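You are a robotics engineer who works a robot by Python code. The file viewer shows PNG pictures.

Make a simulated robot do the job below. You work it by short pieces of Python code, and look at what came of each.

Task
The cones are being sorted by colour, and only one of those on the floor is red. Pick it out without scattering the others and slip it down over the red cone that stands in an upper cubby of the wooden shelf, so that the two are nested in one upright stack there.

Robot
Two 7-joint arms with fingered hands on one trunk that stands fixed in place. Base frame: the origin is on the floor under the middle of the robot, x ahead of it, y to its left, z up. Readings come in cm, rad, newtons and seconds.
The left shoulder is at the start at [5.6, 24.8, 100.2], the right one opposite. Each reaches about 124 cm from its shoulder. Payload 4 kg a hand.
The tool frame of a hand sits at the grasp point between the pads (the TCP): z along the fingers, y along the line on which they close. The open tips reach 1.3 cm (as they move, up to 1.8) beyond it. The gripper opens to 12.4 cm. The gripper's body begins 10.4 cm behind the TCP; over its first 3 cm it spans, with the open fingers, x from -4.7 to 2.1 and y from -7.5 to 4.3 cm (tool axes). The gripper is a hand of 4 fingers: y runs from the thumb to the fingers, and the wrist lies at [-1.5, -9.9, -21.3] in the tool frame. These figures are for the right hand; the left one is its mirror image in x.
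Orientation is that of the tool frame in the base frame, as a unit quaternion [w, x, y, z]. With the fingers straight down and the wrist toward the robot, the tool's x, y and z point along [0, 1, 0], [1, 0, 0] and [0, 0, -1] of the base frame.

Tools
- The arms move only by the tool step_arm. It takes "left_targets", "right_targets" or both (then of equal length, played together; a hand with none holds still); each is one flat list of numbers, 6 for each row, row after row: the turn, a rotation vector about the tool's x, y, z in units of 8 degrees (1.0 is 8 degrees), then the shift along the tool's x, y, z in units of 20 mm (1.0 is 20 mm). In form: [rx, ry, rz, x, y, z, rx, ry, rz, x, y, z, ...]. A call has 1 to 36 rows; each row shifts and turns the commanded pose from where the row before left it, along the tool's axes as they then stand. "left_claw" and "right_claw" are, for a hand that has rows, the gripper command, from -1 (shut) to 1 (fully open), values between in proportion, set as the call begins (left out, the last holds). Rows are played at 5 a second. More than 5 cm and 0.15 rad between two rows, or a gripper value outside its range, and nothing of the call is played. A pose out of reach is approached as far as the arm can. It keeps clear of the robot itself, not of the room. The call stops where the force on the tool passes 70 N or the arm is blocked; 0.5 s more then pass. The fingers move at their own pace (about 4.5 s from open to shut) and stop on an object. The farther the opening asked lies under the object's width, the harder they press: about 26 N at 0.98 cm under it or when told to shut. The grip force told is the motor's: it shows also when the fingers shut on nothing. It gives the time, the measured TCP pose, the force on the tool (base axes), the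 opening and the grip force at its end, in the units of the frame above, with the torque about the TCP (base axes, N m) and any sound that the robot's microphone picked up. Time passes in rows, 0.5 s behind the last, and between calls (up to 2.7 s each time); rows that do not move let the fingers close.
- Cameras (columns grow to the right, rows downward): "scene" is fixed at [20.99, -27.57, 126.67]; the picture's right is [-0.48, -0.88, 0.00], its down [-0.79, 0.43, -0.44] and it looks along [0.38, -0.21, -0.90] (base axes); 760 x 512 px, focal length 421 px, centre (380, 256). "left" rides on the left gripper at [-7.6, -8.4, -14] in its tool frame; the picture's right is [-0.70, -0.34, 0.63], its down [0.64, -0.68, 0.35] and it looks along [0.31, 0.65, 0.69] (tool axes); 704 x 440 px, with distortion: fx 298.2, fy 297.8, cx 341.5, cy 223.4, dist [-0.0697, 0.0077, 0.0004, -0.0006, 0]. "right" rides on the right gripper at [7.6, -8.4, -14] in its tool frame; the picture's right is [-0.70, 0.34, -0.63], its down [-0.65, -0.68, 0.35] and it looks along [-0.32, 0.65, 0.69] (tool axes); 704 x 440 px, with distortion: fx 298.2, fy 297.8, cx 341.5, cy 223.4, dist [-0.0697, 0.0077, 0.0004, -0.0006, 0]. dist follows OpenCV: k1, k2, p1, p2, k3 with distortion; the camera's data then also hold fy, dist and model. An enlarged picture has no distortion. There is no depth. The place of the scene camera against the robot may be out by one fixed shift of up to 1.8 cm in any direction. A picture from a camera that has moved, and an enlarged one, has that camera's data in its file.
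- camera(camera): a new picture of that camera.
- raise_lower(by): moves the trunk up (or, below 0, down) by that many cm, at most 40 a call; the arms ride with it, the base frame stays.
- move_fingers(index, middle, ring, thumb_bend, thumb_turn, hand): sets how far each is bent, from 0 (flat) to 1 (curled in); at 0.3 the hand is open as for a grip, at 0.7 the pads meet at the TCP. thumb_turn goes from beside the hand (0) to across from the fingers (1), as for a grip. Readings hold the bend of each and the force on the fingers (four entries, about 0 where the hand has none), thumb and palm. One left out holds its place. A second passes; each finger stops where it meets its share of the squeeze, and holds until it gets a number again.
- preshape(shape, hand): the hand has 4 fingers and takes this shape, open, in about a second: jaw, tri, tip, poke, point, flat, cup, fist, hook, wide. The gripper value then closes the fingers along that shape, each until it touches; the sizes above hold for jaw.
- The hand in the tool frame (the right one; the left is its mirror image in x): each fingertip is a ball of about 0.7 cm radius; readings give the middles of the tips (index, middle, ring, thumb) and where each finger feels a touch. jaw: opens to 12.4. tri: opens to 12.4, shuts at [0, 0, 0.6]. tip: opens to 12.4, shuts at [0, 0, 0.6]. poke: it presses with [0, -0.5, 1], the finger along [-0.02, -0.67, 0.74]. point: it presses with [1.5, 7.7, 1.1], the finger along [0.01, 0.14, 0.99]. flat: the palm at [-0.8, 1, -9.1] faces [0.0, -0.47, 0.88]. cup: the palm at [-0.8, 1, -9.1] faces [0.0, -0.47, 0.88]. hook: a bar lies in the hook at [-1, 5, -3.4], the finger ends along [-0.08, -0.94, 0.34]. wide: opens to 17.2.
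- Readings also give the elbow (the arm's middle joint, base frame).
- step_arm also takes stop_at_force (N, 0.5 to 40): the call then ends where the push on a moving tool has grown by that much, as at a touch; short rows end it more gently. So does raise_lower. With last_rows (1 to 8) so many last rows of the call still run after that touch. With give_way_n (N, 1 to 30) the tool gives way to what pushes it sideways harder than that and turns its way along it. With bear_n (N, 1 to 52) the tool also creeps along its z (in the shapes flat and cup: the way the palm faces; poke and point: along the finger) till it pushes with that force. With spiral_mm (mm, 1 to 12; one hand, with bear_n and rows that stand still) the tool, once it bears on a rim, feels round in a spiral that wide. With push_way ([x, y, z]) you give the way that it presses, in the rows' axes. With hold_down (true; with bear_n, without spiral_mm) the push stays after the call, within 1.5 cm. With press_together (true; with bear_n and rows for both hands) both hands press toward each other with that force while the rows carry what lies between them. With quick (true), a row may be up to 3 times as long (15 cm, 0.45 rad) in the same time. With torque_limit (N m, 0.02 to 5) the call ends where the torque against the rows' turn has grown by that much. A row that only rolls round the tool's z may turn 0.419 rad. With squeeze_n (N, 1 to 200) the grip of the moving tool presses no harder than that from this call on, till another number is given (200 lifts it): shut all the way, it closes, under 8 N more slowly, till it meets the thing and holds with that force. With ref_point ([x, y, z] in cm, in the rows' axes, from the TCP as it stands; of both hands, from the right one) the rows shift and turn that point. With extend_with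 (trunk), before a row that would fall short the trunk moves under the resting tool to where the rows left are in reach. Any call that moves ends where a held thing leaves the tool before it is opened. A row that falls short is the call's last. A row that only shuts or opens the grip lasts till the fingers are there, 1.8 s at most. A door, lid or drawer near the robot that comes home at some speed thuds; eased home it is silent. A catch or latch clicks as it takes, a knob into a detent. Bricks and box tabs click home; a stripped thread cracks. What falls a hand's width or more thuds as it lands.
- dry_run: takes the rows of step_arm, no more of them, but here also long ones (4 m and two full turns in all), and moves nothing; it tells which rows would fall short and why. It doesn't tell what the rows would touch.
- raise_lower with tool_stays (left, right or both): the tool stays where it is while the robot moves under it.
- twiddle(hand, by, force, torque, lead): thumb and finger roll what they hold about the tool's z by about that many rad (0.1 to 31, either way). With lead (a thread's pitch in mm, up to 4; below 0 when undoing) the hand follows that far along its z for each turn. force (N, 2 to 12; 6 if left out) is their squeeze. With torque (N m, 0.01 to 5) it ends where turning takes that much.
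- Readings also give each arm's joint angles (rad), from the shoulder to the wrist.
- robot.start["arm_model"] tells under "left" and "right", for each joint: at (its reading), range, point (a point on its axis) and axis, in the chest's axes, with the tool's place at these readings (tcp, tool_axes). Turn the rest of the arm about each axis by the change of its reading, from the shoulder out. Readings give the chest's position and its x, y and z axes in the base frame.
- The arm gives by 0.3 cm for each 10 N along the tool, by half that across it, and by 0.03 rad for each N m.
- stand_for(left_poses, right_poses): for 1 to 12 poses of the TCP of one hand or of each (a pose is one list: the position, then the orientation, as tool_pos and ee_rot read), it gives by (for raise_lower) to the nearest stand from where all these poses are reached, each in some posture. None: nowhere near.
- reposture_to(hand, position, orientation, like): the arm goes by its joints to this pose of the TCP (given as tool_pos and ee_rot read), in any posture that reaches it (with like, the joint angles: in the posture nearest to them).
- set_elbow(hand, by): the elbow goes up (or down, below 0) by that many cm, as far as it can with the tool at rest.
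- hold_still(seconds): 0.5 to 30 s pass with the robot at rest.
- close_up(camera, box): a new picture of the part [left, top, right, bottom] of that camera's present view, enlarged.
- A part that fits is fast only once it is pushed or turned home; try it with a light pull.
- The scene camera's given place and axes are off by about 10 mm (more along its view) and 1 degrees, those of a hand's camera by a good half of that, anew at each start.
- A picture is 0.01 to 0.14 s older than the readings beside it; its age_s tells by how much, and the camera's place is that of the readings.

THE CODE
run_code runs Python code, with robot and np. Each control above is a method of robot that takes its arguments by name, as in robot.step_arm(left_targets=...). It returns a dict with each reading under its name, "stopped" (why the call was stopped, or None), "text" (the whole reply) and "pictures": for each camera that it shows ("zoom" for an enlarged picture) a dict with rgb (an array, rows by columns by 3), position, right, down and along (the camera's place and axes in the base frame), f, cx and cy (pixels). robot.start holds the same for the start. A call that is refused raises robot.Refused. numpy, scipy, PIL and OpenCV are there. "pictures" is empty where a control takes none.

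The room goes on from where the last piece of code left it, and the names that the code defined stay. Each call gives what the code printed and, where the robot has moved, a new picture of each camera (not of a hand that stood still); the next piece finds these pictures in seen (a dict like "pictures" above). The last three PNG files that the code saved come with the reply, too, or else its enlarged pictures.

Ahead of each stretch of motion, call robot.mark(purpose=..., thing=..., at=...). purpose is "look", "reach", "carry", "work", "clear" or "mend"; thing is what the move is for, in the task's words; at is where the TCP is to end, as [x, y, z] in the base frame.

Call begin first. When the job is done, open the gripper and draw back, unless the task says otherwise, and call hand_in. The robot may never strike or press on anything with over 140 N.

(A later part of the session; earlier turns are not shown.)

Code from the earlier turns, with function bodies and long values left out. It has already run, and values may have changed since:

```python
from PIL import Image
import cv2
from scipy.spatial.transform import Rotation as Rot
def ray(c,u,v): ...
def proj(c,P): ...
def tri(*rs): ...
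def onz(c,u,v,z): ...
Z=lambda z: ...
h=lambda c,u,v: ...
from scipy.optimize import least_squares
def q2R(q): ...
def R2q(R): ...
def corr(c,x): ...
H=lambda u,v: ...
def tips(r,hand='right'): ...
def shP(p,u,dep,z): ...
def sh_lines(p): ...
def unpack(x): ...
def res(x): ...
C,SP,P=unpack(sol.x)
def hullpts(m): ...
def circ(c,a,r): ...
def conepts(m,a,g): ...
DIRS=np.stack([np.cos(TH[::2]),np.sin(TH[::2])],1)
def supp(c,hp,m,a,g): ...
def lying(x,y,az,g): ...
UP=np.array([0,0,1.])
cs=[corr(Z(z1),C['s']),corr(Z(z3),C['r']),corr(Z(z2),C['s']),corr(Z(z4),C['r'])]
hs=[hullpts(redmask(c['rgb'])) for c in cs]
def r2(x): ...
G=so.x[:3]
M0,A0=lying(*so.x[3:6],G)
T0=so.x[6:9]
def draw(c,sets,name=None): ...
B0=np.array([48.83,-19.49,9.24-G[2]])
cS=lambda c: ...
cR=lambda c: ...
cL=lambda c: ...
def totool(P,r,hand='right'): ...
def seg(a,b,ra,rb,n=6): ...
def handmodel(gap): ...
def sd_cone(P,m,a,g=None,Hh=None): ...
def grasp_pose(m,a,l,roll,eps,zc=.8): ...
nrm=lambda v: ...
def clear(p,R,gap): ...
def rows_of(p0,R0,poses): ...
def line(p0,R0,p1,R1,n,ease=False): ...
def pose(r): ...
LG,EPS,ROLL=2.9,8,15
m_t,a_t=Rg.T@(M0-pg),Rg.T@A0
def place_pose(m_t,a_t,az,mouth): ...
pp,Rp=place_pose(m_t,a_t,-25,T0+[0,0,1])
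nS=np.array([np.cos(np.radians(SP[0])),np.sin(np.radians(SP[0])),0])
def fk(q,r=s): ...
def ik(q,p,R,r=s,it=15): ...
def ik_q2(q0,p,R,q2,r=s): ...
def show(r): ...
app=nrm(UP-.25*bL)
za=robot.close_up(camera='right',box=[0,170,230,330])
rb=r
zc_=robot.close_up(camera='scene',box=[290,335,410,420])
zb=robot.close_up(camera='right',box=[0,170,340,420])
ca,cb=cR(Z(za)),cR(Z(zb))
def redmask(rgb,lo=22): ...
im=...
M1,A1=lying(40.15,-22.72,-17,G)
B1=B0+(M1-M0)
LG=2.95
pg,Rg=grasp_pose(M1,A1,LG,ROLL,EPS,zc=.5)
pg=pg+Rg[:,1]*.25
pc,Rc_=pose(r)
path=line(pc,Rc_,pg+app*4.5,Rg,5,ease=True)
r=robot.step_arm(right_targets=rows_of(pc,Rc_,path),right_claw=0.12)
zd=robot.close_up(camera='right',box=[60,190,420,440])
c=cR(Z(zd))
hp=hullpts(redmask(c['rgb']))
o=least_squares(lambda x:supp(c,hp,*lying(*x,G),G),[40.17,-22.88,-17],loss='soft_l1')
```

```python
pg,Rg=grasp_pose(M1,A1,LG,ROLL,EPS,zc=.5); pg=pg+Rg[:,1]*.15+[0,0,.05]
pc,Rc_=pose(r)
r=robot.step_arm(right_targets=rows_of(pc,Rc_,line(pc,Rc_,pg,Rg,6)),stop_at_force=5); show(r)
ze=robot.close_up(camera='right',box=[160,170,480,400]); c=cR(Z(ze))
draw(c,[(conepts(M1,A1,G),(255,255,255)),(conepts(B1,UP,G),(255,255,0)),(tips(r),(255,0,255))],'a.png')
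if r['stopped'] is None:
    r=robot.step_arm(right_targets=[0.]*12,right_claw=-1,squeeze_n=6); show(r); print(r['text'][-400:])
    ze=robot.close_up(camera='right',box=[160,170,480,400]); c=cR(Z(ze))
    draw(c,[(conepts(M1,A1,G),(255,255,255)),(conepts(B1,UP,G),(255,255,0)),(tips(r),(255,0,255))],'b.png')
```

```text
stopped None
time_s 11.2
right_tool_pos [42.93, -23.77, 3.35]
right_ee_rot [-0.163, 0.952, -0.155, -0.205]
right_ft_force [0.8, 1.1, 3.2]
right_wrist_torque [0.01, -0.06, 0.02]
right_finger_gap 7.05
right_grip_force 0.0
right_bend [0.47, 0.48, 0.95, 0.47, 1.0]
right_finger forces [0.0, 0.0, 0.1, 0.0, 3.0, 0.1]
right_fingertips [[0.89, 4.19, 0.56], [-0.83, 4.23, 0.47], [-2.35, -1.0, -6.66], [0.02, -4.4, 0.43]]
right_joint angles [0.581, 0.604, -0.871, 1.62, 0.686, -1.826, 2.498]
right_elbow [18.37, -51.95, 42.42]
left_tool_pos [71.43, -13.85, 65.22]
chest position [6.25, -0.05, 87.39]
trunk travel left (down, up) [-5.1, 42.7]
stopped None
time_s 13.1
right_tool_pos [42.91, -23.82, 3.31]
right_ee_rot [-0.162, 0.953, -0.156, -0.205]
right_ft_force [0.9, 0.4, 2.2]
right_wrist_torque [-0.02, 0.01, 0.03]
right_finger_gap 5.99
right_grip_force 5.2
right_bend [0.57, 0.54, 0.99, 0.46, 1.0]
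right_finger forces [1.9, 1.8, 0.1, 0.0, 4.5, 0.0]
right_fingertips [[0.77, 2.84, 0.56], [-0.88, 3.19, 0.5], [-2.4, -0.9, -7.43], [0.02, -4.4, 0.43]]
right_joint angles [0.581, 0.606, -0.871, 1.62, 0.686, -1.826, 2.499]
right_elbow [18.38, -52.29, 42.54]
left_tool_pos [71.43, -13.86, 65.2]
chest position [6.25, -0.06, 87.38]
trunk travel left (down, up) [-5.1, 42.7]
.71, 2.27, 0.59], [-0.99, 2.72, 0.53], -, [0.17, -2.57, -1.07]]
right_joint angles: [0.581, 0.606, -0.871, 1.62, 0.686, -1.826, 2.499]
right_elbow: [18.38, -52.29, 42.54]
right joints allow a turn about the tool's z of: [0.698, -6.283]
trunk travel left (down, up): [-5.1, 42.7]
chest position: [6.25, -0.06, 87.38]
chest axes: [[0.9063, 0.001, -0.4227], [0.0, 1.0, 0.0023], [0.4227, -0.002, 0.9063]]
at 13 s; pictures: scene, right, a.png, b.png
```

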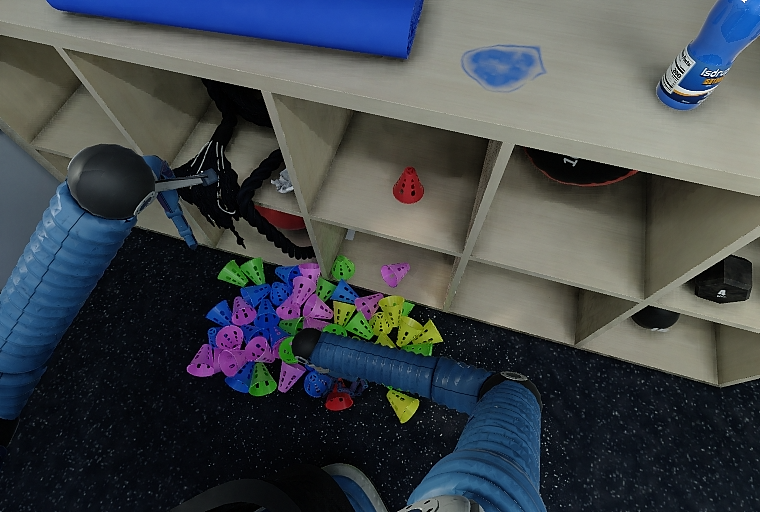

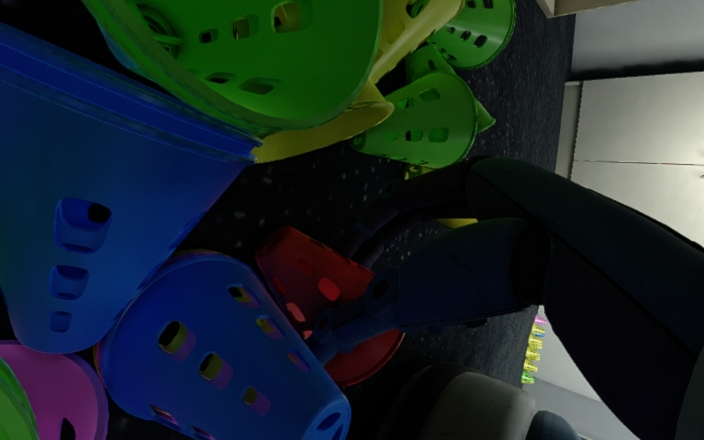

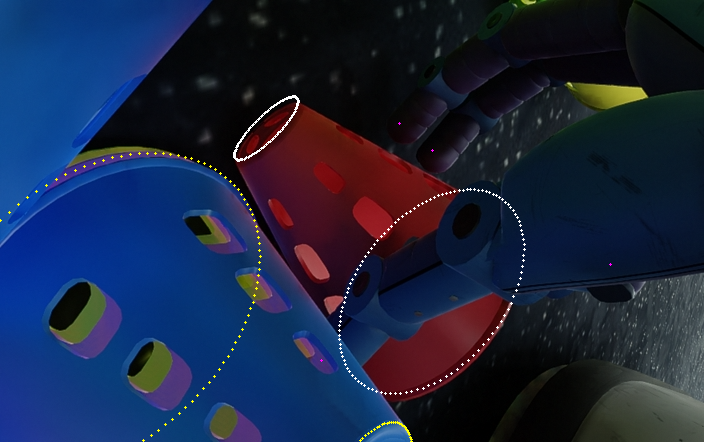

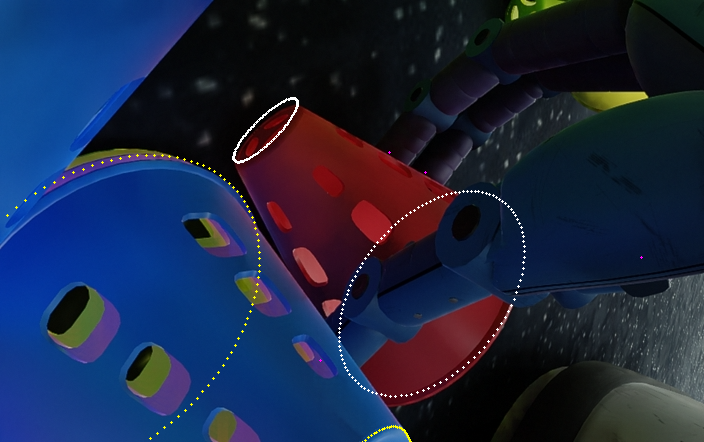

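```python
print([ (k,v) for k,v in r.items() if 'touch' in k])
pc,Rc_=pose(r)
robot.mark(purpose='carry',thing='the red cone from the floor',at=[float(v) for v in pp])
path=[(pc+app*d_,Rc_) for d_ in (.3,.8,1.6,2.8,4.2,5.6,7)]
r=robot.step_arm(right_targets=rows_of(pc,Rc_,path)); show(r); print([ (k,v) for k,v in r.items() if 'touch' in k])
zf=robot.close_up(camera='right',box=[160,170,480,400]); c=cR(Z(zf)); rf=r
p_,R_=pose(r); mt0,at0=Rc_.T@(M1-pc),Rc_.T@A1
draw(c,[(conepts(p_+R_@mt0,R_@at0,G),(255,255,255)),(conepts(B1,UP,G),(255,255,0)),(tips(r),(255,0,255))],'a.png')
zg=robot.close_up(camera='scene',box=[285,345,405,430])
im=draw(cS(Z(zg)),[(conepts(p_+R_@mt0,R_@at0,G)[::3],(255,255,255)),(tips(r),(255,0,255))]); Image.fromarray((255*(im/255.)**.6).astype(np.uint8)).save('b.png')
```

```text
[('right_touch', [[0.71, 2.27, 0.59], [-0.99, 2.72, 0.53], None, [0.17, -2.57, -1.07]])]
stopped None
time_s 15.0
right_tool_pos [42.39, -25.39, 9.93]
right_ee_rot [-0.162, 0.953, -0.156, -0.205]
right_ft_force [0.2, -0.8, 0.2]
right_wrist_torque [0.02, -0.01, -0.02]
right_finger_gap 5.8
right_grip_force 4.5
right_bend [0.56, 0.53, 1.0, 0.47, 1.0]
right_finger forces [2.4, 2.1, 0.0, 0.1, 4.5, 0.1]
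right_fingertips [[0.88, 2.85, 0.46], [-0.9, 3.24, 0.48], [-2.4, -0.76, -7.67], [-0.11, -4.27, 0.49]]
right_joint angles [0.564, 0.681, -0.826, 1.782, 0.742, -1.916, 2.541]
right_elbow [17.4, -55.56, 44.58]
left_tool_pos [71.43, -13.86, 65.19]
chest position [6.24, -0.08, 87.43]
trunk travel left (down, up) [-5.1, 42.7]
[('right_touch', [[0.69, 2.34, 0.53], [-0.98, 2.73, 0.58], None, [0.06, -2.5, -1.0]])]
at 15 s; pictures: scene, right, a.png, b.png
```

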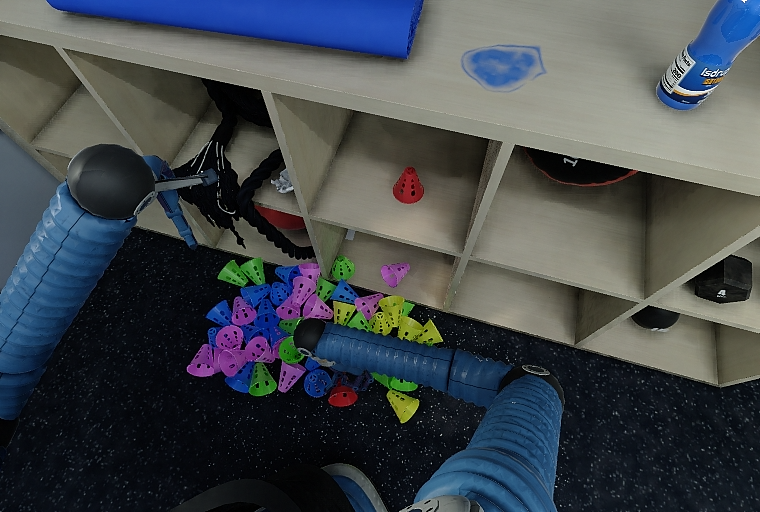

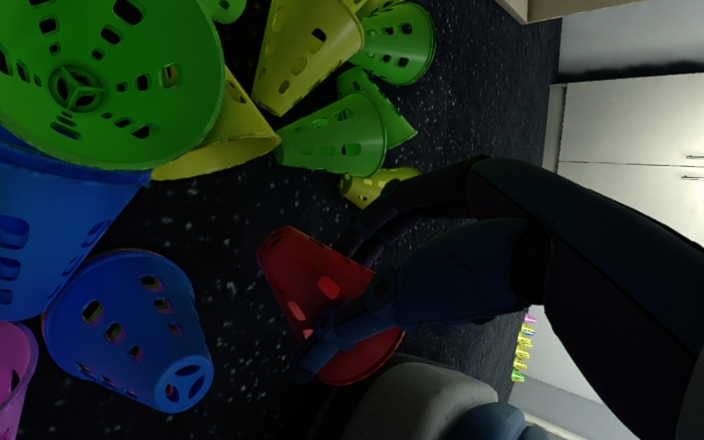

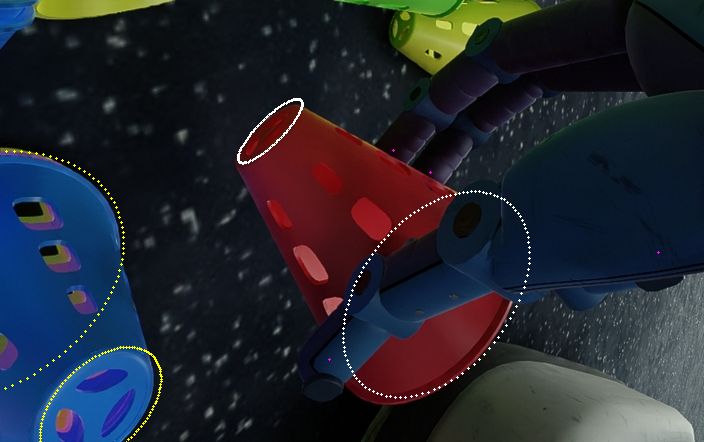

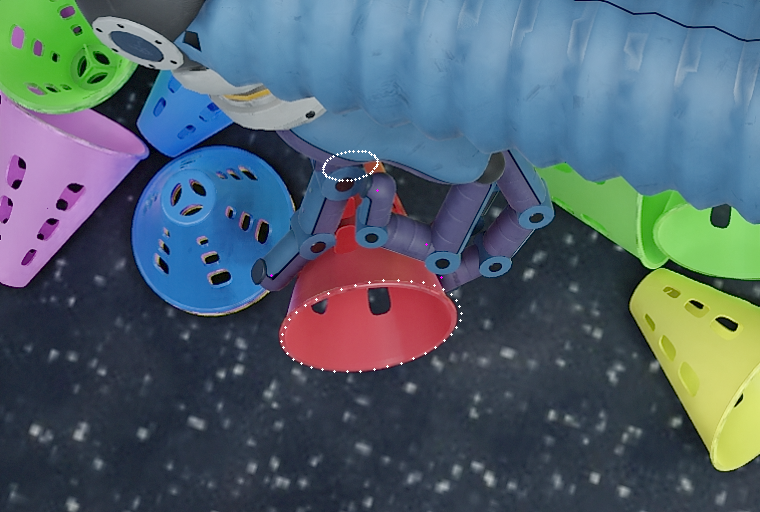

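```python
def fit_held(views,x0):
    # views: (cam, hull, reading, px per cm)
    def un(x): return x[:3],nrm([1,x[3],x[4]])
    def f(x):
        m,a=un(x); out=[]
        for c,hp,rd,sc in views:
            p_,R_=pose(rd); e=supp(c,hp,p_+R_@m,R_@a,G)
            out.append(np.where(e>2,2+.05*(e-2),e))
        return np.concatenate(out)
    o=least_squares(f,x0,loss='soft_l1'); return un(o.x),o
c=cR(Z(zf))
(mt,at),o=fit_held([(c,hullpts(redmask(c['rgb'])),rf,30)],np.r_[mt0,at0[1]/at0[0],at0[2]/at0[0]])
print(mt0,at0,mt,at,o.fun)
draw(c,[(conepts(p_+R_@mt,R_@at,G),(255,255,255))],'a.png')
lS=np.array([-nS[1],nS[0],0])
def bez(Ps,t):
    Ps=[np.array(p,float) for p in Ps]
    while len(Ps)>1: Ps=[a*(1-t)+b*t for a,b in zip(Ps[:-1],Ps[1:])]
    return Ps[0]
def carry(az,n=24):
    pc,Rc_=pose(r)
    pe,Re=place_pose(mt,at,az,T0+[0,0,10.2]-nS*0)
    Ps=[pc,pc+[2,-6,22],pe-nS*27+[0,0,2],pe]
    tt=np.linspace(0,1,400); B=np.array([bez(Ps,t) for t in tt]); L=np.r_[0,np.cumsum(np.linalg.norm(np.diff(B,axis=0),axis=1))]
    ts=np.arange(1,n+1)/n; ts=.4*ts+.6*ts*ts*(3-2*ts)
    rv=Rot.from_matrix(Rc_.T@Re).as_rotvec(); out=[]
    for i,t in enumerate(ts):
        u=min(1,(i+1)/(n*.85)); u=.6*u+.4*u*u*(3-2*u)
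        out.append((bez(Ps,np.interp(t*L[-1],L,tt)),Rc_@Rot.from_rotvec(rv*u).as_matrix()))
    return out
for az in (-20,-8,4):
    path=carry(az); q=np.array(r['right_joint angles']); print('az',az)
    for i,(pi,Ri) in enumerate(path+[place_pose(mt,at,az,T0+[0,0,1])]):
        q,e=ik(q,pi,Ri,r); J=fk(q,r)[2]
        if i%3==2 or i==24: print(pi,round(pi@nS),q,round(e,3),'elb',J[3][0],'wr',J[5][0])
    print(robot.dry_run(right_targets=rows_of(*pose(r),path+[place_pose(mt,at,az,T0+[0,0,1])]))['text'])
```

```text
[-2.83 -0.09  0.98] [ 0.99 -0.   -0.14] [-2.87  1.83  4.62] [0.97 0.21 0.14] [-0.96 -1.39 -1.55 -1.34 -0.5   0.7   0.91  2.09  2.43  2.52  2.36  2.26  2.19  2.14  2.11  2.07  2.04  2.    1.55  1.01  0.6   0.17 -0.13 -0.43 -0.62 -1.02
 -6.18 -2.95  0.33  2.08  2.24  2.35  2.46  2.56  2.64  2.7   2.72  2.69  2.68  2.69  2.7   2.7   2.65  2.58  2.49  2.4   2.26  2.12  1.47 -1.43 -5.6   0.6
  2.05  2.04  2.02  1.68  0.96  0.35 -0.21 -0.67]
az -20
[ 42.86 -26.69  14.63] 49 [ 0.53  0.75 -0.84  1.96  0.58 -1.92  2.69] 0.0 elb [ 16.05 -57.94  46.63] wr [ 47.6  -22.78  37.37]
[ 43.82 -28.84  21.88] 51 [ 0.52  0.83 -0.88  2.17  0.33 -1.98  2.86] 0.0 elb [ 15.09 -60.94  49.23] wr [ 42.07 -21.39  44.16]
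[ 45.6  -31.92  30.63] 55 [ 0.56  0.92 -0.99  2.34  0.03 -2.01  3.  ] 0.099 elb [ 16.05 -63.9   52.59] wr [ 37.02 -20.67  49.56]
[ 48.69 -36.21  39.51] 60 [ 0.34  0.86 -0.73  2.42 -0.49 -2.01  2.81] 0.087 elb [  8.92 -62.51  50.42] wr [ 34.76 -21.93  52.14]
[ 53.49 -41.89  46.65] 67 [ 0.31  0.93 -0.65  2.38 -0.77 -1.96  2.87] 0.0 elb [  8.34 -64.77  53.01] wr [ 36.82 -25.99  51.57]
[ 59.32 -48.18  50.5 ] 76 [ 0.3   0.95 -0.55  2.23 -0.95 -1.82  3.  ] 0.013 elb [  8.63 -65.8   54.3 ] wr [ 42.36 -31.98  48.32]
[ 64.58 -53.58  51.57] 84 [ 0.22  0.7  -0.22  2.06 -1.2  -1.46  3.  ] 0.035 elb [  4.47 -57.4   45.97] wr [ 48.39 -37.71  45.17]
[ 68.04 -57.04  51.47] 88 [ 0.25  0.6  -0.1   1.98 -1.22 -1.29  3.  ] 0.01 elb [  5.39 -53.62  43.05] wr [ 51.85 -41.17  45.06]
[ 68.04 -57.04  42.27] 88 [ 0.24  0.41 -0.02  1.81 -1.43 -1.12  3.  ] 0.156 elb [  3.88 -45.04  38.51] wr [ 51.8  -41.21  35.86]
right hand would fall short: row 8, 9, 10, 11, 12, 13, 14, 15, 16, 17, 18, 25 (row 8: joint 6, 7 at its end (1 is at the shoulder); short by 1.2 cm and 0.052 rad; another posture of the arm reaches the last pose; with extend_with the robot looks for a place from which the rows are in reach)
right fingertips at the last pose, as now bent (base frame): [[67.6, -59.6, 43.9], [67.5, -60.5, 42.2], [61.4, -54.3, 38.8], [70.2, -53.4, 41.4]]
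az -8
[ 42.85 -26.71  14.64] 49 [ 0.53  0.76 -0.84  1.97  0.58 -1.89  2.67] 0.0 elb [ 15.76 -58.35  46.94] wr [ 47.3  -23.22  37.51]
[ 43.76 -28.92  21.9 ] 51 [ 0.5   0.86 -0.87  2.19  0.32 -1.91  2.83] 0.0 elb [ 14.26 -62.01  50.2 ] wr [ 41.22 -22.54  44.43]
[ 45.41 -32.14  30.64] 55 [ 0.49  0.96 -0.92  2.37 -0.   -1.95  2.95] 0.0 elb [ 13.49 -65.44  54.06] wr [ 35.46 -22.81  49.84]
[ 48.33 -36.64  39.51] 60 [ 0.44  1.05 -0.91  2.46 -0.36 -1.95  3.  ] 0.004 elb [ 12.03 -68.34  58.  ] wr [ 32.39 -25.07  52.43]
[ 52.93 -42.54  46.64] 68 [ 0.23  1.08 -0.64  2.42 -0.7  -1.8   3.  ] 0.016 elb [  7.09 -69.26  59.49] wr [ 33.73 -29.91  51.79]
[ 58.63 -48.97  50.5 ] 76 [ 0.03  0.85 -0.23  2.27 -1.01 -1.43  3.  ] 0.02 elb [ -0.87 -63.24  52.79] wr [ 38.84 -36.37  48.41]
[ 63.85 -54.43  51.57] 84 [ 0.08  0.45  0.09  2.08 -1.29 -0.92  3.  ] 0.04 elb [ -2.96 -47.54  41.02] wr [ 44.71 -42.28  45.17]
[ 67.3  -57.91  51.47] 89 [ 0.17  0.38  0.18  2.   -1.28 -0.77  3.  ] 0.005 elb [  0.47 -44.36  38.75] wr [ 48.17 -45.76  45.06]
[ 67.3  -57.91  42.27] 89 [ 0.17  0.29  0.19  1.83 -1.56 -0.71  3.  ] 0.267 elb [  0.3  -39.89  37.14] wr [ 48.05 -45.89  35.86]
right hand would fall short: row 25 (row 25: joint 7 at its end (1 is at the shoulder); short by 5.4 cm and 0.0 rad; another posture of the arm reaches the last pose; with extend_with the robot looks for a place from which the rows are in reach)
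right fingertips at the last pose, as now bent (base frame): [[67.4, -60.5, 43.8], [67.5, -61.4, 42.2], [60.3, -56.7, 38.8], [68.7, -53.9, 41.4]]
az 4
[ 42.85 -26.73  14.66] 49 [ 0.52  0.77 -0.83  1.97  0.58 -1.86  2.65] 0.0 elb [ 15.5  -58.76  47.25] wr [ 47.05 -23.69  37.64]
[ 43.72 -29.02  21.94] 51 [ 0.47  0.89 -0.85  2.21  0.33 -1.83  2.79] 0.0 elb [ 13.46 -63.08  51.25] wr [ 40.53 -23.81  44.69]
[ 45.29 -32.41  30.68] 55 [ 0.43  1.02 -0.88  2.39 -0.   -1.81  2.92] 0.0 elb [ 11.83 -67.31  56.43] wr [ 34.2  -25.15  50.15]
[ 48.07 -37.15  39.52] 60 [ 0.29  1.13 -0.79  2.48 -0.37 -1.73  3.  ] 0.012 elb [  8.76 -70.54  61.65] wr [ 30.54 -28.55  52.69]
[ 52.52 -43.28  46.63] 68 [-0.08  1.05 -0.32  2.43 -0.72 -1.47  3.  ] 0.01 elb [ -0.52 -69.17  61.17] wr [ 31.39 -34.33  51.95]
[ 58.12 -49.87  50.49] 76 [-0.14  0.69  0.05  2.27 -1.02 -0.98  3.  ] 0.01 elb [ -8.96 -57.81  50.51] wr [ 36.24 -41.37  48.47]
[ 63.3  -55.41  51.57] 84 [ 0.09  0.21  0.36  2.08 -1.29 -0.36  3.  ] 0.005 elb [ -4.16 -36.61  37.26] wr [ 42.06 -47.5   45.17]
[ 66.77 -58.92  51.47] 89 [ 0.16  0.26  0.38  1.99 -1.26 -0.34  3.  ] 0.0 elb [ -0.41 -39.07  37.03] wr [ 45.53 -51.01  45.06]
[ 66.77 -58.92  42.27] 89 [ 0.09  0.46  0.17  1.82 -1.57 -0.61  3.  ] 0.495 elb [ -2.55 -48.16  41.24] wr [ 45.18 -51.51  35.93]
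right hand would fall short: row 25 (row 25: the arm would meet the robot's body; short by 5.3 cm and 0.0 rad; another posture of the arm reaches the last pose; with extend_with the robot looks for a place from which the rows are in reach)
right fingertips at the last pose, as now bent (base frame): [[67.4, -61.5, 43.8], [67.7, -62.4, 42.2], [59.6, -59.2, 38.8], [67.2, -54.8, 41.4]]
at 15 s; pictures: scene, a.png
```

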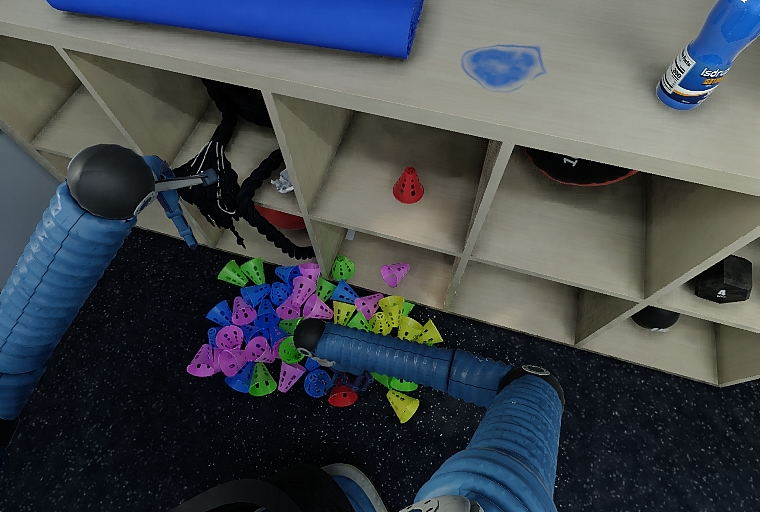

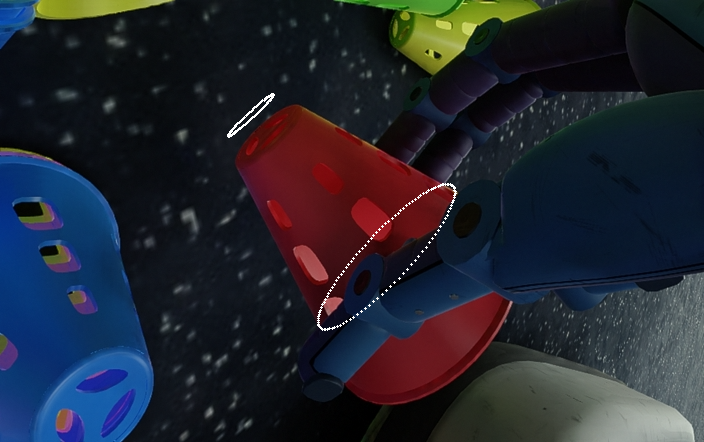

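```python
def redall(rgb,lo=22,box=None):
    f=cv2.GaussianBlur(rgb,(3,3),0).astype(float); m=((f[...,0]>1.7*f[...,1])&(f[...,0]>0.95*f[...,2])&(f[...,0]>lo)).astype(np.uint8)
    m=cv2.morphologyEx(m,cv2.MORPH_OPEN,np.ones((3,3),np.uint8))
    if box is not None:
        k=np.zeros_like(m); k[box[1]:box[3],box[0]:box[2]]=1; m*=k
    n,lab,st,_=cv2.connectedComponentsWithStats(m)
    keep=[i for i in range(1,n) if ((lab==i)&(f[...,0]>1.8*f[...,2])).sum()>300]
    return np.isin(lab,keep).astype(np.uint8)
def hull_all(m):
    ys,xs=np.nonzero(m); return cv2.convexHull(np.stack([xs,ys],1).astype(np.int32))[:,0].astype(float)
def fit_held(views,m0,a0,thr=9):
    un=lambda x:(x[:3],nrm([1,x[3],x[4]]))
    x0=np.r_[m0,a0[1]/a0[0],a0[2]/a0[0]]
    def f(x):
        m,a=un(x); out=[]
        for c,hp,rd,w in views:
            p_,R_=pose(rd); out.append(supp(c,hp,p_+R_@m,R_@a,G))
        return np.concatenate(out)
    W=np.concatenate([np.full(len(DIRS),v[3]) for v in views]); x=x0
    for th in (thr,4,3):
        k=f(x)<th
        o=least_squares(lambda x:np.r_[(f(x)*W)[k],(x-x0)/[.2,.2,.2,.03,.03]],x,loss='soft_l1'); x=o.x
    return un(x),f(x)
(mt,at),e=fit_held([(c,hull_all(redall(c['rgb'])),rf,1)],mt0,at0)
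print(mt0,at0,mt,at,e)
draw(c,[(conepts(p_+R_@mt,R_@at,G),(255,255,255))],'a.png')
for az in (-18,-10,-2):
    path=carry(az); q=np.array(r['right_joint angles']); print('az',az)
    for i,(pi,Ri) in enumerate(path+[place_pose(mt,at,az,T0+[0,0,1])]):
        q,e=ik(q,pi,Ri,r); J=fk(q,r)[2]
        if i%3==2 or i==24: print(pi,round(pi@nS),q,round(e,3),'elb',J[3][0],'wr',J[5][0])
    print(robot.dry_run(right_targets=rows_of(*pose(r),path+[place_pose(mt,at,az,T0+[0,0,.6])]))['text'])
```

```text
[-2.83 -0.09  0.98] [ 0.99 -0.   -0.14] [-2.81 -0.41  1.25] [ 0.99  0.03 -0.16] [13.07  9.01  6.02  3.21  0.93  0.06  0.1  -0.21 -0.09 -0.03  0.16  0.11  0.2  -0.11 -0.2   0.19  0.13 -0.2  -0.11 -0.29 -0.19 -0.01  0.04 -0.36 -0.47 -0.
 -1.04 -0.65 -0.21  0.29  0.85  0.54  0.34  0.31  0.2   0.26  0.04 -0.08  0.06 -0.49 -0.48 -0.15  0.12  0.1   0.28  0.61  0.2  -0.14 -0.42 -0.62 -4.31  7.26
 15.46 21.47 27.45 33.39 34.21 28.19 22.57 17.49]
az -18
[ 42.94 -26.83  14.9 ] 49 [ 0.53  0.75 -0.82  1.95  0.62 -1.92  2.67] 0.0 elb [ 15.99 -58.11  46.77] wr [ 48.31 -23.63  37.61]
[ 44.18 -29.38  22.49] 52 [ 0.51  0.84 -0.82  2.17  0.45 -1.96  2.83] 0.0 elb [ 14.89 -61.62  49.89] wr [ 43.9  -23.48  45.29]
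[ 46.51 -33.19  31.47] 56 [ 0.52  0.95 -0.83  2.35  0.24 -2.01  2.96] 0.013 elb [ 14.94 -65.18  53.94] wr [ 40.08 -24.16  52.26]
[ 50.29 -38.38  40.38] 63 [ 0.51  1.04 -0.77  2.44 -0.   -2.01  3.  ] 0.043 elb [ 14.38 -68.04  57.83] wr [ 38.53 -26.4   56.92]
[ 55.62 -44.81  47.49] 71 [ 0.43  1.1  -0.62  2.43 -0.24 -1.96  3.  ] 0.003 elb [ 12.53 -69.87  60.6 ] wr [ 40.29 -30.61  58.36]
[ 61.77 -51.59  51.51] 80 [ 0.33  1.06 -0.41  2.31 -0.46 -1.78  3.  ] 0.002 elb [ 10.08 -69.31  59.46] wr [ 44.82 -36.09  56.74]
[ 67.31 -57.35  52.76] 88 [ 0.31  0.97 -0.27  2.15 -0.6  -1.58  3.  ] 0.001 elb [  9.23 -66.84  55.68] wr [ 50.07 -41.38  54.38]
[ 70.97 -61.04  52.68] 93 [ 0.36  0.97 -0.25  2.05 -0.56 -1.5   3.  ] 0.0 elb [ 10.9  -66.98  55.91] wr [ 53.74 -45.07  54.3 ]
[ 70.97 -61.04  43.48] 93 [ 0.3   0.77 -0.2   1.91 -0.74 -1.34  3.  ] 0.007 elb [  8.22 -60.39  48.31] wr [ 53.74 -45.07  45.1 ]
right hand would fall short: row 10, 11, 12, 13, 14 (row 10: joint 6, 7 at its end (1 is at the shoulder); short by 1.3 cm and 0.035 rad; another posture of the arm reaches the last pose; with extend_with the robot looks for a place from which the rows are in reach)
right fingertips at the last pose, as now bent (base frame): [[70.9, -63.9, 44.0], [70.4, -64.4, 42.2], [63.7, -58.0, 41.9], [72.9, -57.2, 42.8]]
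az -10
[ 42.94 -26.83  14.91] 49 [ 0.53  0.76 -0.82  1.96  0.62 -1.9   2.66] 0.0 elb [ 15.88 -58.34  46.95] wr [ 48.16 -23.85  37.68]
[ 44.19 -29.39  22.5 ] 52 [ 0.5   0.86 -0.81  2.18  0.44 -1.92  2.8 ] 0.0 elb [ 14.54 -62.22  50.46] wr [ 43.48 -24.07  45.43]
[ 46.52 -33.22  31.48] 56 [ 0.49  0.98 -0.81  2.36  0.23 -1.94  2.92] 0.0 elb [ 13.96 -66.1   54.99] wr [ 39.31 -25.26  52.44]
[ 50.3  -38.44  40.38] 63 [ 0.48  1.1  -0.77  2.46  0.01 -1.92  3.  ] 0.001 elb [ 13.54 -69.76  60.54] wr [ 37.35 -28.06  57.09]
[ 55.63 -44.9   47.49] 71 [ 0.33  1.16 -0.54  2.45 -0.23 -1.81  3.  ] 0.005 elb [ 10.34 -71.35  63.24] wr [ 38.72 -32.75  58.5 ]
[ 61.78 -51.7   51.51] 80 [ 0.19  1.09 -0.28  2.32 -0.45 -1.6   3.  ] 0.001 elb [  6.91 -70.21  61.17] wr [ 42.94 -38.58  56.8 ]
[ 67.32 -57.47  52.76] 88 [ 0.19  0.98 -0.15  2.16 -0.59 -1.39  3.  ] 0.0 elb [  5.99 -67.39  56.67] wr [ 48.03 -44.05  54.38]
[ 70.99 -61.16  52.68] 93 [ 0.25  0.99 -0.15  2.06 -0.55 -1.31  3.  ] 0.0 elb [  7.95 -67.65  56.88] wr [ 51.7  -47.74  54.3 ]
[ 70.99 -61.16  43.48] 93 [ 0.23  0.79 -0.12  1.92 -0.73 -1.16  3.  ] 0.003 elb [  5.6  -61.03  49.11] wr [ 51.7  -47.74  45.1 ]
every row is in reach
right fingertips at the last pose, as now bent (base frame): [[71.3, -64.1, 44.0], [70.9, -64.6, 42.2], [63.4, -59.1, 42.0], [72.3, -57.1, 42.8]]
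az -2
[ 42.94 -26.83  14.91] 49 [ 0.53  0.76 -0.82  1.96  0.62 -1.89  2.65] 0.0 elb [ 15.77 -58.56  47.13] wr [ 48.02 -24.08  37.75]
[ 44.19 -29.41  22.51] 52 [ 0.49  0.88 -0.81  2.18  0.45 -1.88  2.78] 0.0 elb [ 14.2  -62.8   51.03] wr [ 43.12 -24.7   45.56]
[ 46.53 -33.26  31.49] 56 [ 0.47  1.01 -0.79  2.37  0.23 -1.86  2.89] 0.0 elb [ 13.21 -67.13  56.31] wr [ 38.64 -26.42  52.61]
[ 50.33 -38.51  40.39] 63 [ 0.44  1.16 -0.75  2.48  0.01 -1.8   2.99] 0.0 elb [ 12.53 -71.24  63.2 ] wr [ 36.35 -29.83  57.25]
[ 55.66 -44.99  47.49] 71 [ 0.2   1.21 -0.43  2.46 -0.22 -1.65  3.  ] 0.007 elb [  8.22 -72.61  66.07] wr [ 37.42 -35.06  58.61]
[ 61.81 -51.8   51.51] 80 [ 0.04  1.11 -0.14  2.33 -0.44 -1.41  3.  ] 0.0 elb [  3.92 -70.88  62.96] wr [ 41.41 -41.3   56.84]
[ 67.35 -57.58  52.76] 88 [ 0.08  0.98 -0.04  2.16 -0.58 -1.19  3.  ] 0.0 elb [  3.08 -67.74  57.7 ] wr [ 46.38 -46.97  54.38]
[ 71.03 -61.27  52.68] 94 [ 0.16  1.   -0.05  2.06 -0.54 -1.12  3.  ] 0.0 elb [  5.34 -68.13  57.87] wr [ 50.06 -50.67  54.3 ]
[ 71.03 -61.27  43.48] 94 [ 0.16  0.8  -0.05  1.92 -0.72 -0.97  3.  ] 0.001 elb [  3.42 -61.57  49.95] wr [ 50.06 -50.67  45.1 ]
every row is in reach
right fingertips at the last pose, as now bent (base frame): [[71.8, -64.1, 44.0], [71.5, -64.7, 42.3], [63.2, -60.4, 42.0], [71.8, -57.1, 42.8]]
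at 15 s; pictures: scene, a.png
```

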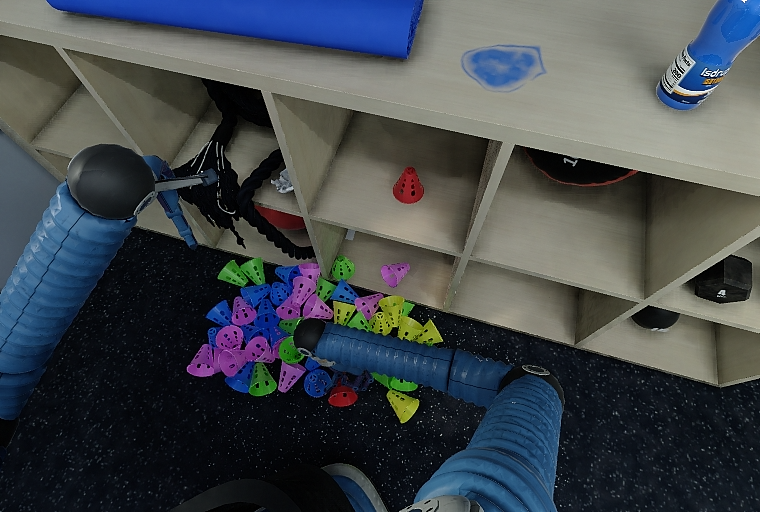

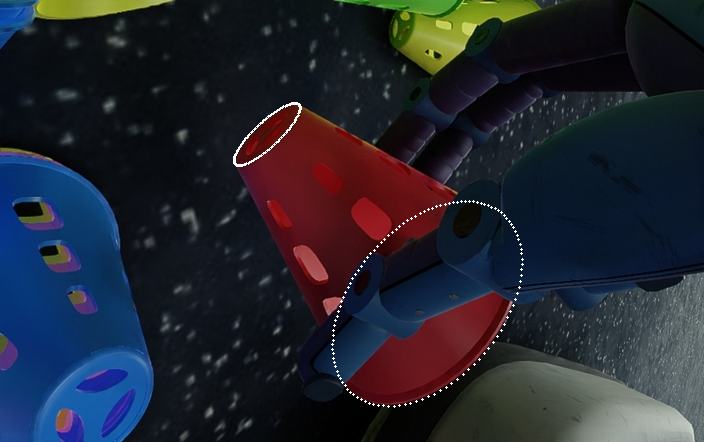

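```python
AZ=-5
path=carry(AZ,n=26); pc,Rc_=pose(r)
rows=rows_of(pc,Rc_,path); rr=np.array(rows).reshape(-1,6); print(np.linalg.norm(rr[:,:3],axis=1).max()*8*np.pi/180,np.linalg.norm(rr[:,3:],axis=1).max()*2)
def sd_shelf(W):
    n=W@nS-SP[1]; u=W@lS; z=W[:,2]
    inside=np.minimum.reduce([SP[2]-u,u-SP[3],z-SP[4],SP[5]-z])
    return np.where(n>0,inside,np.hypot(n,np.maximum(inside,0)))
HM=np.vstack(list(handmodel(6).values())+[np.c_[conepts(mt,at,G)[::6],np.zeros(40)]])
cl=[float((sd_shelf(p+HM[:,:3]@R.T)-HM[:,3]).min()) for p,R in path]; print(np.array(cl))
cl2=[float((sd_cone(p+HM[:,:3]@R.T,T0,UP)-HM[:,3]).min()) for p,R in path]; print(np.array(cl2))
d=robot.dry_run(right_targets=rows); print(d['text'])
if 'every row is in reach' in d['text'] and min(cl)>4 and min(cl2)>1.5:
    robot.mark(purpose='carry',thing='the red cone, over the red cone in the upper cubby',at=[float(v) for v in place_pose(mt,at,AZ,T0+[0,0,1])[0]])
    r=robot.step_arm(right_targets=rows); show(r); print(r.get('right_touch'),path[-1][0],R2q(path[-1][1]))
    p_,R_=pose(r)
    zh=robot.close_up(camera='right',box=[200,200,560,440]); rh=r
    draw(cR(Z(zh)),[(conepts(p_+R_@mt,R_@at,G),(255,255,255)),(conepts(T0,UP,G),(255,255,0))],'a.png')
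    zi=robot.close_up(camera='scene',box=[340,120,490,230])
    draw(cS(Z(zi)),[(conepts(p_+R_@mt,R_@at,G)[::3],(255,255,255)),(conepts(T0,UP,G)[::3],(255,255,0))],'b.png')
```

```text
0.10201958676189415 3.4352591554655305
[20.3  20.63 20.99 21.37 21.78 22.18 22.61 21.44 20.08 18.57 16.92 15.09 13.44 11.28  9.71  7.6   6.19  6.46  7.74  6.63  5.67  5.22  5.19  5.18  5.17  5.17]
[33.07 33.41 33.91 34.48 34.03 33.83 33.9  33.16 31.44 29.17 27.01 25.03 23.25 20.99 18.92 17.01 14.48 11.99  9.47  6.97  4.57  2.74  2.29  2.32  2.7   3.27]
every row is in reach
right fingertips at the last pose, as now bent (base frame): [[71.6, -64.1, 53.6], [71.3, -64.6, 51.9], [63.3, -59.9, 51.6], [72.0, -57.0, 52.4]]
stopped None
time_s 21.3
right_tool_pos [71.23, -61.31, 52.77]
right_ee_rot [0.033, 0.761, -0.021, 0.647]
right_ft_force [0.6, 0.2, -0.4]
right_wrist_torque [-0.02, 0.03, 0.01]
right_finger_gap 5.73
right_grip_force 5.1
right_bend [0.56, 0.54, 1.0, 0.47, 1.0]
right_finger forces [1.9, 1.6, 0.0, 0.0, 3.7, 0.0]
right_fingertips [[0.88, 2.85, 0.46], [-0.92, 3.16, 0.53], [-2.4, -0.76, -7.67], [-0.06, -4.23, 0.66]]
right_joint angles [0.209, 0.646, 0.152, 2.08, -0.56, -0.995, 2.621]
right_elbow [3.88, -56.62, 44.81]
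left_tool_pos [71.68, -13.76, 65.11]
chest position [6.16, -0.34, 87.32]
trunk travel left (down, up) [-5.1, 42.7]
[[0.64, 2.21, 0.61], [-1.03, 2.67, 0.6], None, [0.08, -2.64, -0.87]] [ 71.01 -61.23  52.68] [0.03701776237959302, 0.7605595254985409, -0.022964601540668067, 0.6478051562915509]
at 21 s; pictures: scene, right, a.png, b.png
```

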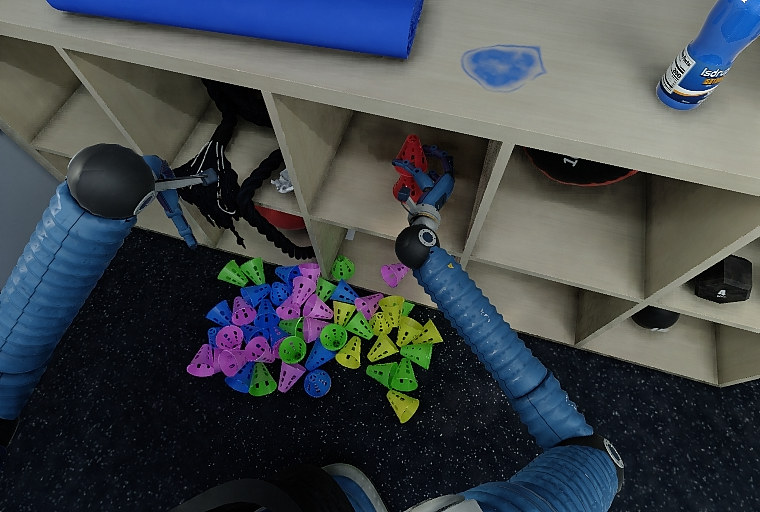

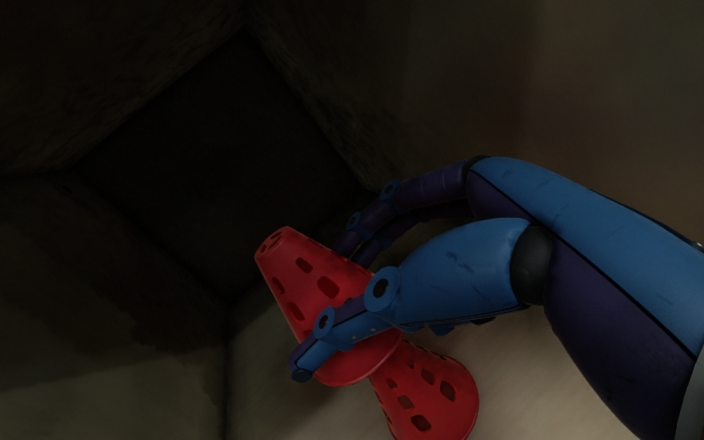

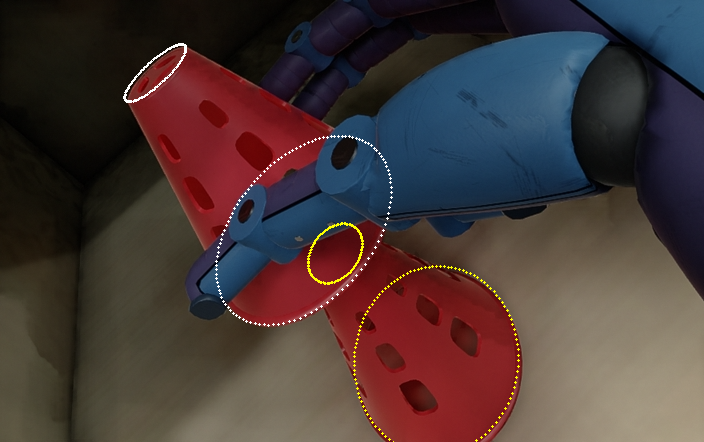

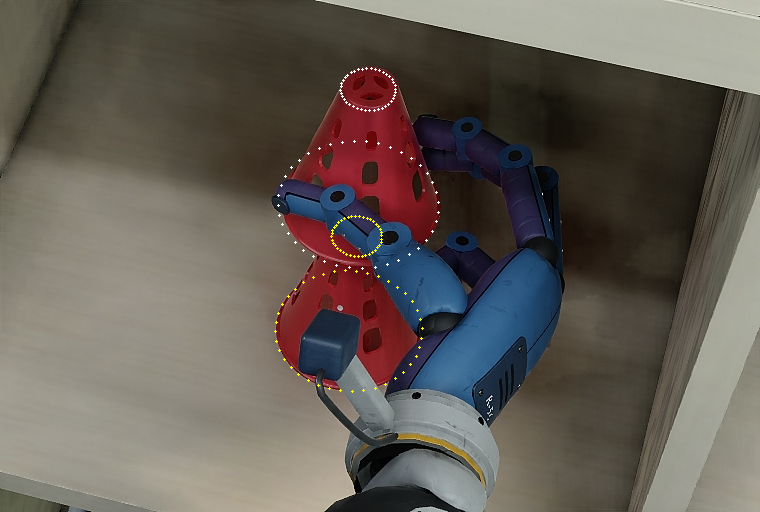

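```python
ch=cR(Z(zh)); ci=cS(Z(zi))
def contour(m):
    return np.vstack([c_[:,0] for c_ in cv2.findContours(m,cv2.RETR_EXTERNAL,cv2.CHAIN_APPROX_NONE)[0]]).astype(float)
D2=np.stack([np.cos(np.linspace(0,2*np.pi,360,endpoint=False)),np.sin(np.linspace(0,2*np.pi,360,endpoint=False))],1)
def sdist(c,pts_,m,a):
    return ((pts_@D2.T)-(proj(c,conepts(m,a,G))@D2.T).max(0)).max(1)+.5
ct=contour(redall(ch['rgb']))
st=ct[((ct[:,0]>400)|(ct[:,1]>330))&(ct[:,1]<436)&(ct[:,1]>250)]
st=st[np.abs(sdist(ch,st,T0,UP))<14][::3]
o=least_squares(lambda x:np.r_[sdist(ch,st,x,UP),supp(cs[2],hs[2],x,UP,G)*.4],T0,loss='soft_l1'); T1=o.x; print(T0,T1,np.std(o.fun[:len(st)]),np.std(o.fun[len(st):])/.4)
hd=ct[np.abs(sdist(ch,ct,p_+R_@mt,R_@at))<4][::3]
c2=contour(redall(ci['rgb'])); h2=c2[np.abs(sdist(ci,c2,p_+R_@mt,R_@at))<7][::3]
un=lambda x:(p_+R_@x[:3],R_@nrm([1,x[3],x[4]]))
o=least_squares(lambda x:np.r_[sdist(ch,hd,*un(x)),sdist(ci,h2,un(x)[0]+x[5:8],un(x)[1])*.7,x[5:8]/.1],np.r_[mt,at[1]/at[0],at[2]/at[0],0,0,0],loss='cauchy')
mt2,at2=o.x[:3],nrm([1,*o.x[3:5]]); print(mt,at*100,mt2,at2*100,o.x[5:],un(o.x))
draw(ch,[(conepts(*un(o.x),G),(255,255,255)),(conepts(T1,UP,G),(255,255,0))],'a.png')
pe,Re=place_pose(mt2,at2,AZ,T1+[0,0,.6])
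for k,v in handmodel(6).items():
    W=pe+v[:,:3]@Re.T; print(k,(sd_shelf(W)-v[:,3]).min())
print(pe,(pe+Re@[-4.4,3.2,-4])[2]-T1[2])
```

```text
[ 71.83 -60.96  39.5 ] [ 71.69 -60.76  39.49] 0.9427221429156233 4.291061264588294
[-2.81 -0.41  1.25] [ 98.71   2.66 -15.8 ] [-2.85 -0.47  1.1 ] [ 99.01   3.32 -13.66] [ 0.12 -0.22 -0.07] (array([ 71.88, -60.96,  49.77]), array([ 0.02, -0.01,  1.  ]))
thumb 2.549261885717769
fing 0.29302334618376724
palm 0.3914052163859991
fl 1.804809124866174
cam 6.9853255968814425
ball 4.593961076146245
[ 70.96 -61.07  43.08] -0.11283345792963217
at 21 s; pictures: a.png
```

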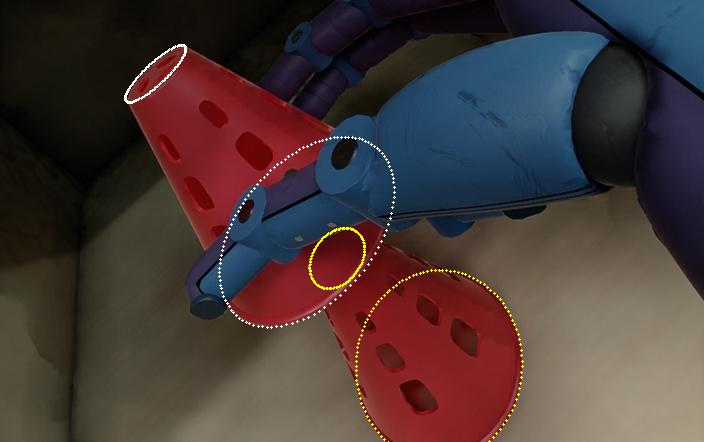

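```python
pc,Rc_=pose(r)
p2,Re=place_pose(mt2,at2,AZ,T1+[0,0,3.0]); p3,_=place_pose(mt2,at2,AZ,T1+[0,0,.9])
print(robot.dry_run(right_targets=rows_of(pc,Rc_,line(pc,Rc_,p2,Re,7)+[(p3,Re)]))['text'])
r=robot.step_arm(right_targets=rows_of(pc,Rc_,line(pc,Rc_,p2,Re,7,ease=True))); print(r['stopped'],r['right_tool_pos'],p2,r['right_ft_force'],r['right_finger forces'])
if r['stopped'] is None and np.linalg.norm(r['right_ft_force'])<2.5:
    pc,Rc_=pose(r)
    r=robot.step_arm(right_targets=rows_of(pc,Rc_,line(pc,Rc_,p3,Re,7)),stop_at_force=2.5)
show(r); print(p3,r.get('right_touch'))
p_,R_=pose(r); print('mouth',p_+R_@mt2-T1,R_@at2)
zj=robot.close_up(camera='right',box=[200,200,560,440])
draw(cR(Z(zj)),[(conepts(p_+R_@mt2,R_@at2,G)[::3],(255,255,255)),(conepts(T1,UP,G)[::3],(255,255,0))],'a.png')
zk=robot.close_up(camera='scene',box=[350,145,470,225])
draw(cS(Z(zk)),[(conepts(T0,UP,G)[::3],(255,255,0))],'b.png');
```

```text
every row is in reach
right fingertips at the last pose, as now bent (base frame): [[71.3, -63.9, 44.3], [71.0, -64.3, 42.5], [63.1, -59.6, 42.0], [71.9, -56.9, 43.1]]
None [70.97, -61.04, 45.58] [ 70.96 -61.07  45.48] [0.0, 0.8, 0.2] [1.9, 1.6, 0.0, 0.1, 3.7, 0.0]
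stopped stopped in row 7 (right hand): the force on the tool changed by as much as was asked; the commanded pose now lies on the row's line, as far along as the tool got
time_s 25.2
right_tool_pos [70.89, -61.01, 43.41]
right_ee_rot [0.042, 0.754, -0.021, 0.655]
right_ft_force [-0.3, 0.1, 0.7]
right_wrist_torque [0.0, 0.01, -0.01]
right_finger_gap 5.73
right_grip_force 5.4
right_bend [0.56, 0.54, 1.0, 0.47, 1.0]
right_finger forces [2.1, 1.6, 0.0, 0.1, 3.9, 0.1]
right_fingertips [[0.88, 2.85, 0.46], [-0.92, 3.16, 0.53], [-2.4, -0.76, -7.67], [-0.06, -4.23, 0.66]]
right_joint angles [0.223, 0.365, 0.236, 1.943, -0.766, -0.726, 2.587]
right_elbow [2.98, -43.77, 37.86]
left_tool_pos [71.67, -13.76, 65.1]
chest position [6.32, -0.25, 87.36]
trunk travel left (down, up) [-5.1, 42.7]
[ 70.96 -61.07  43.38] [[0.75, 2.21, 0.71], [-0.96, 2.71, 0.63], None, [0.06, -2.64, -0.89]]
mouth [-0.08  0.04  0.93] [0. 0. 1.]
at 25 s; pictures: scene, right, a.png, b.png
```

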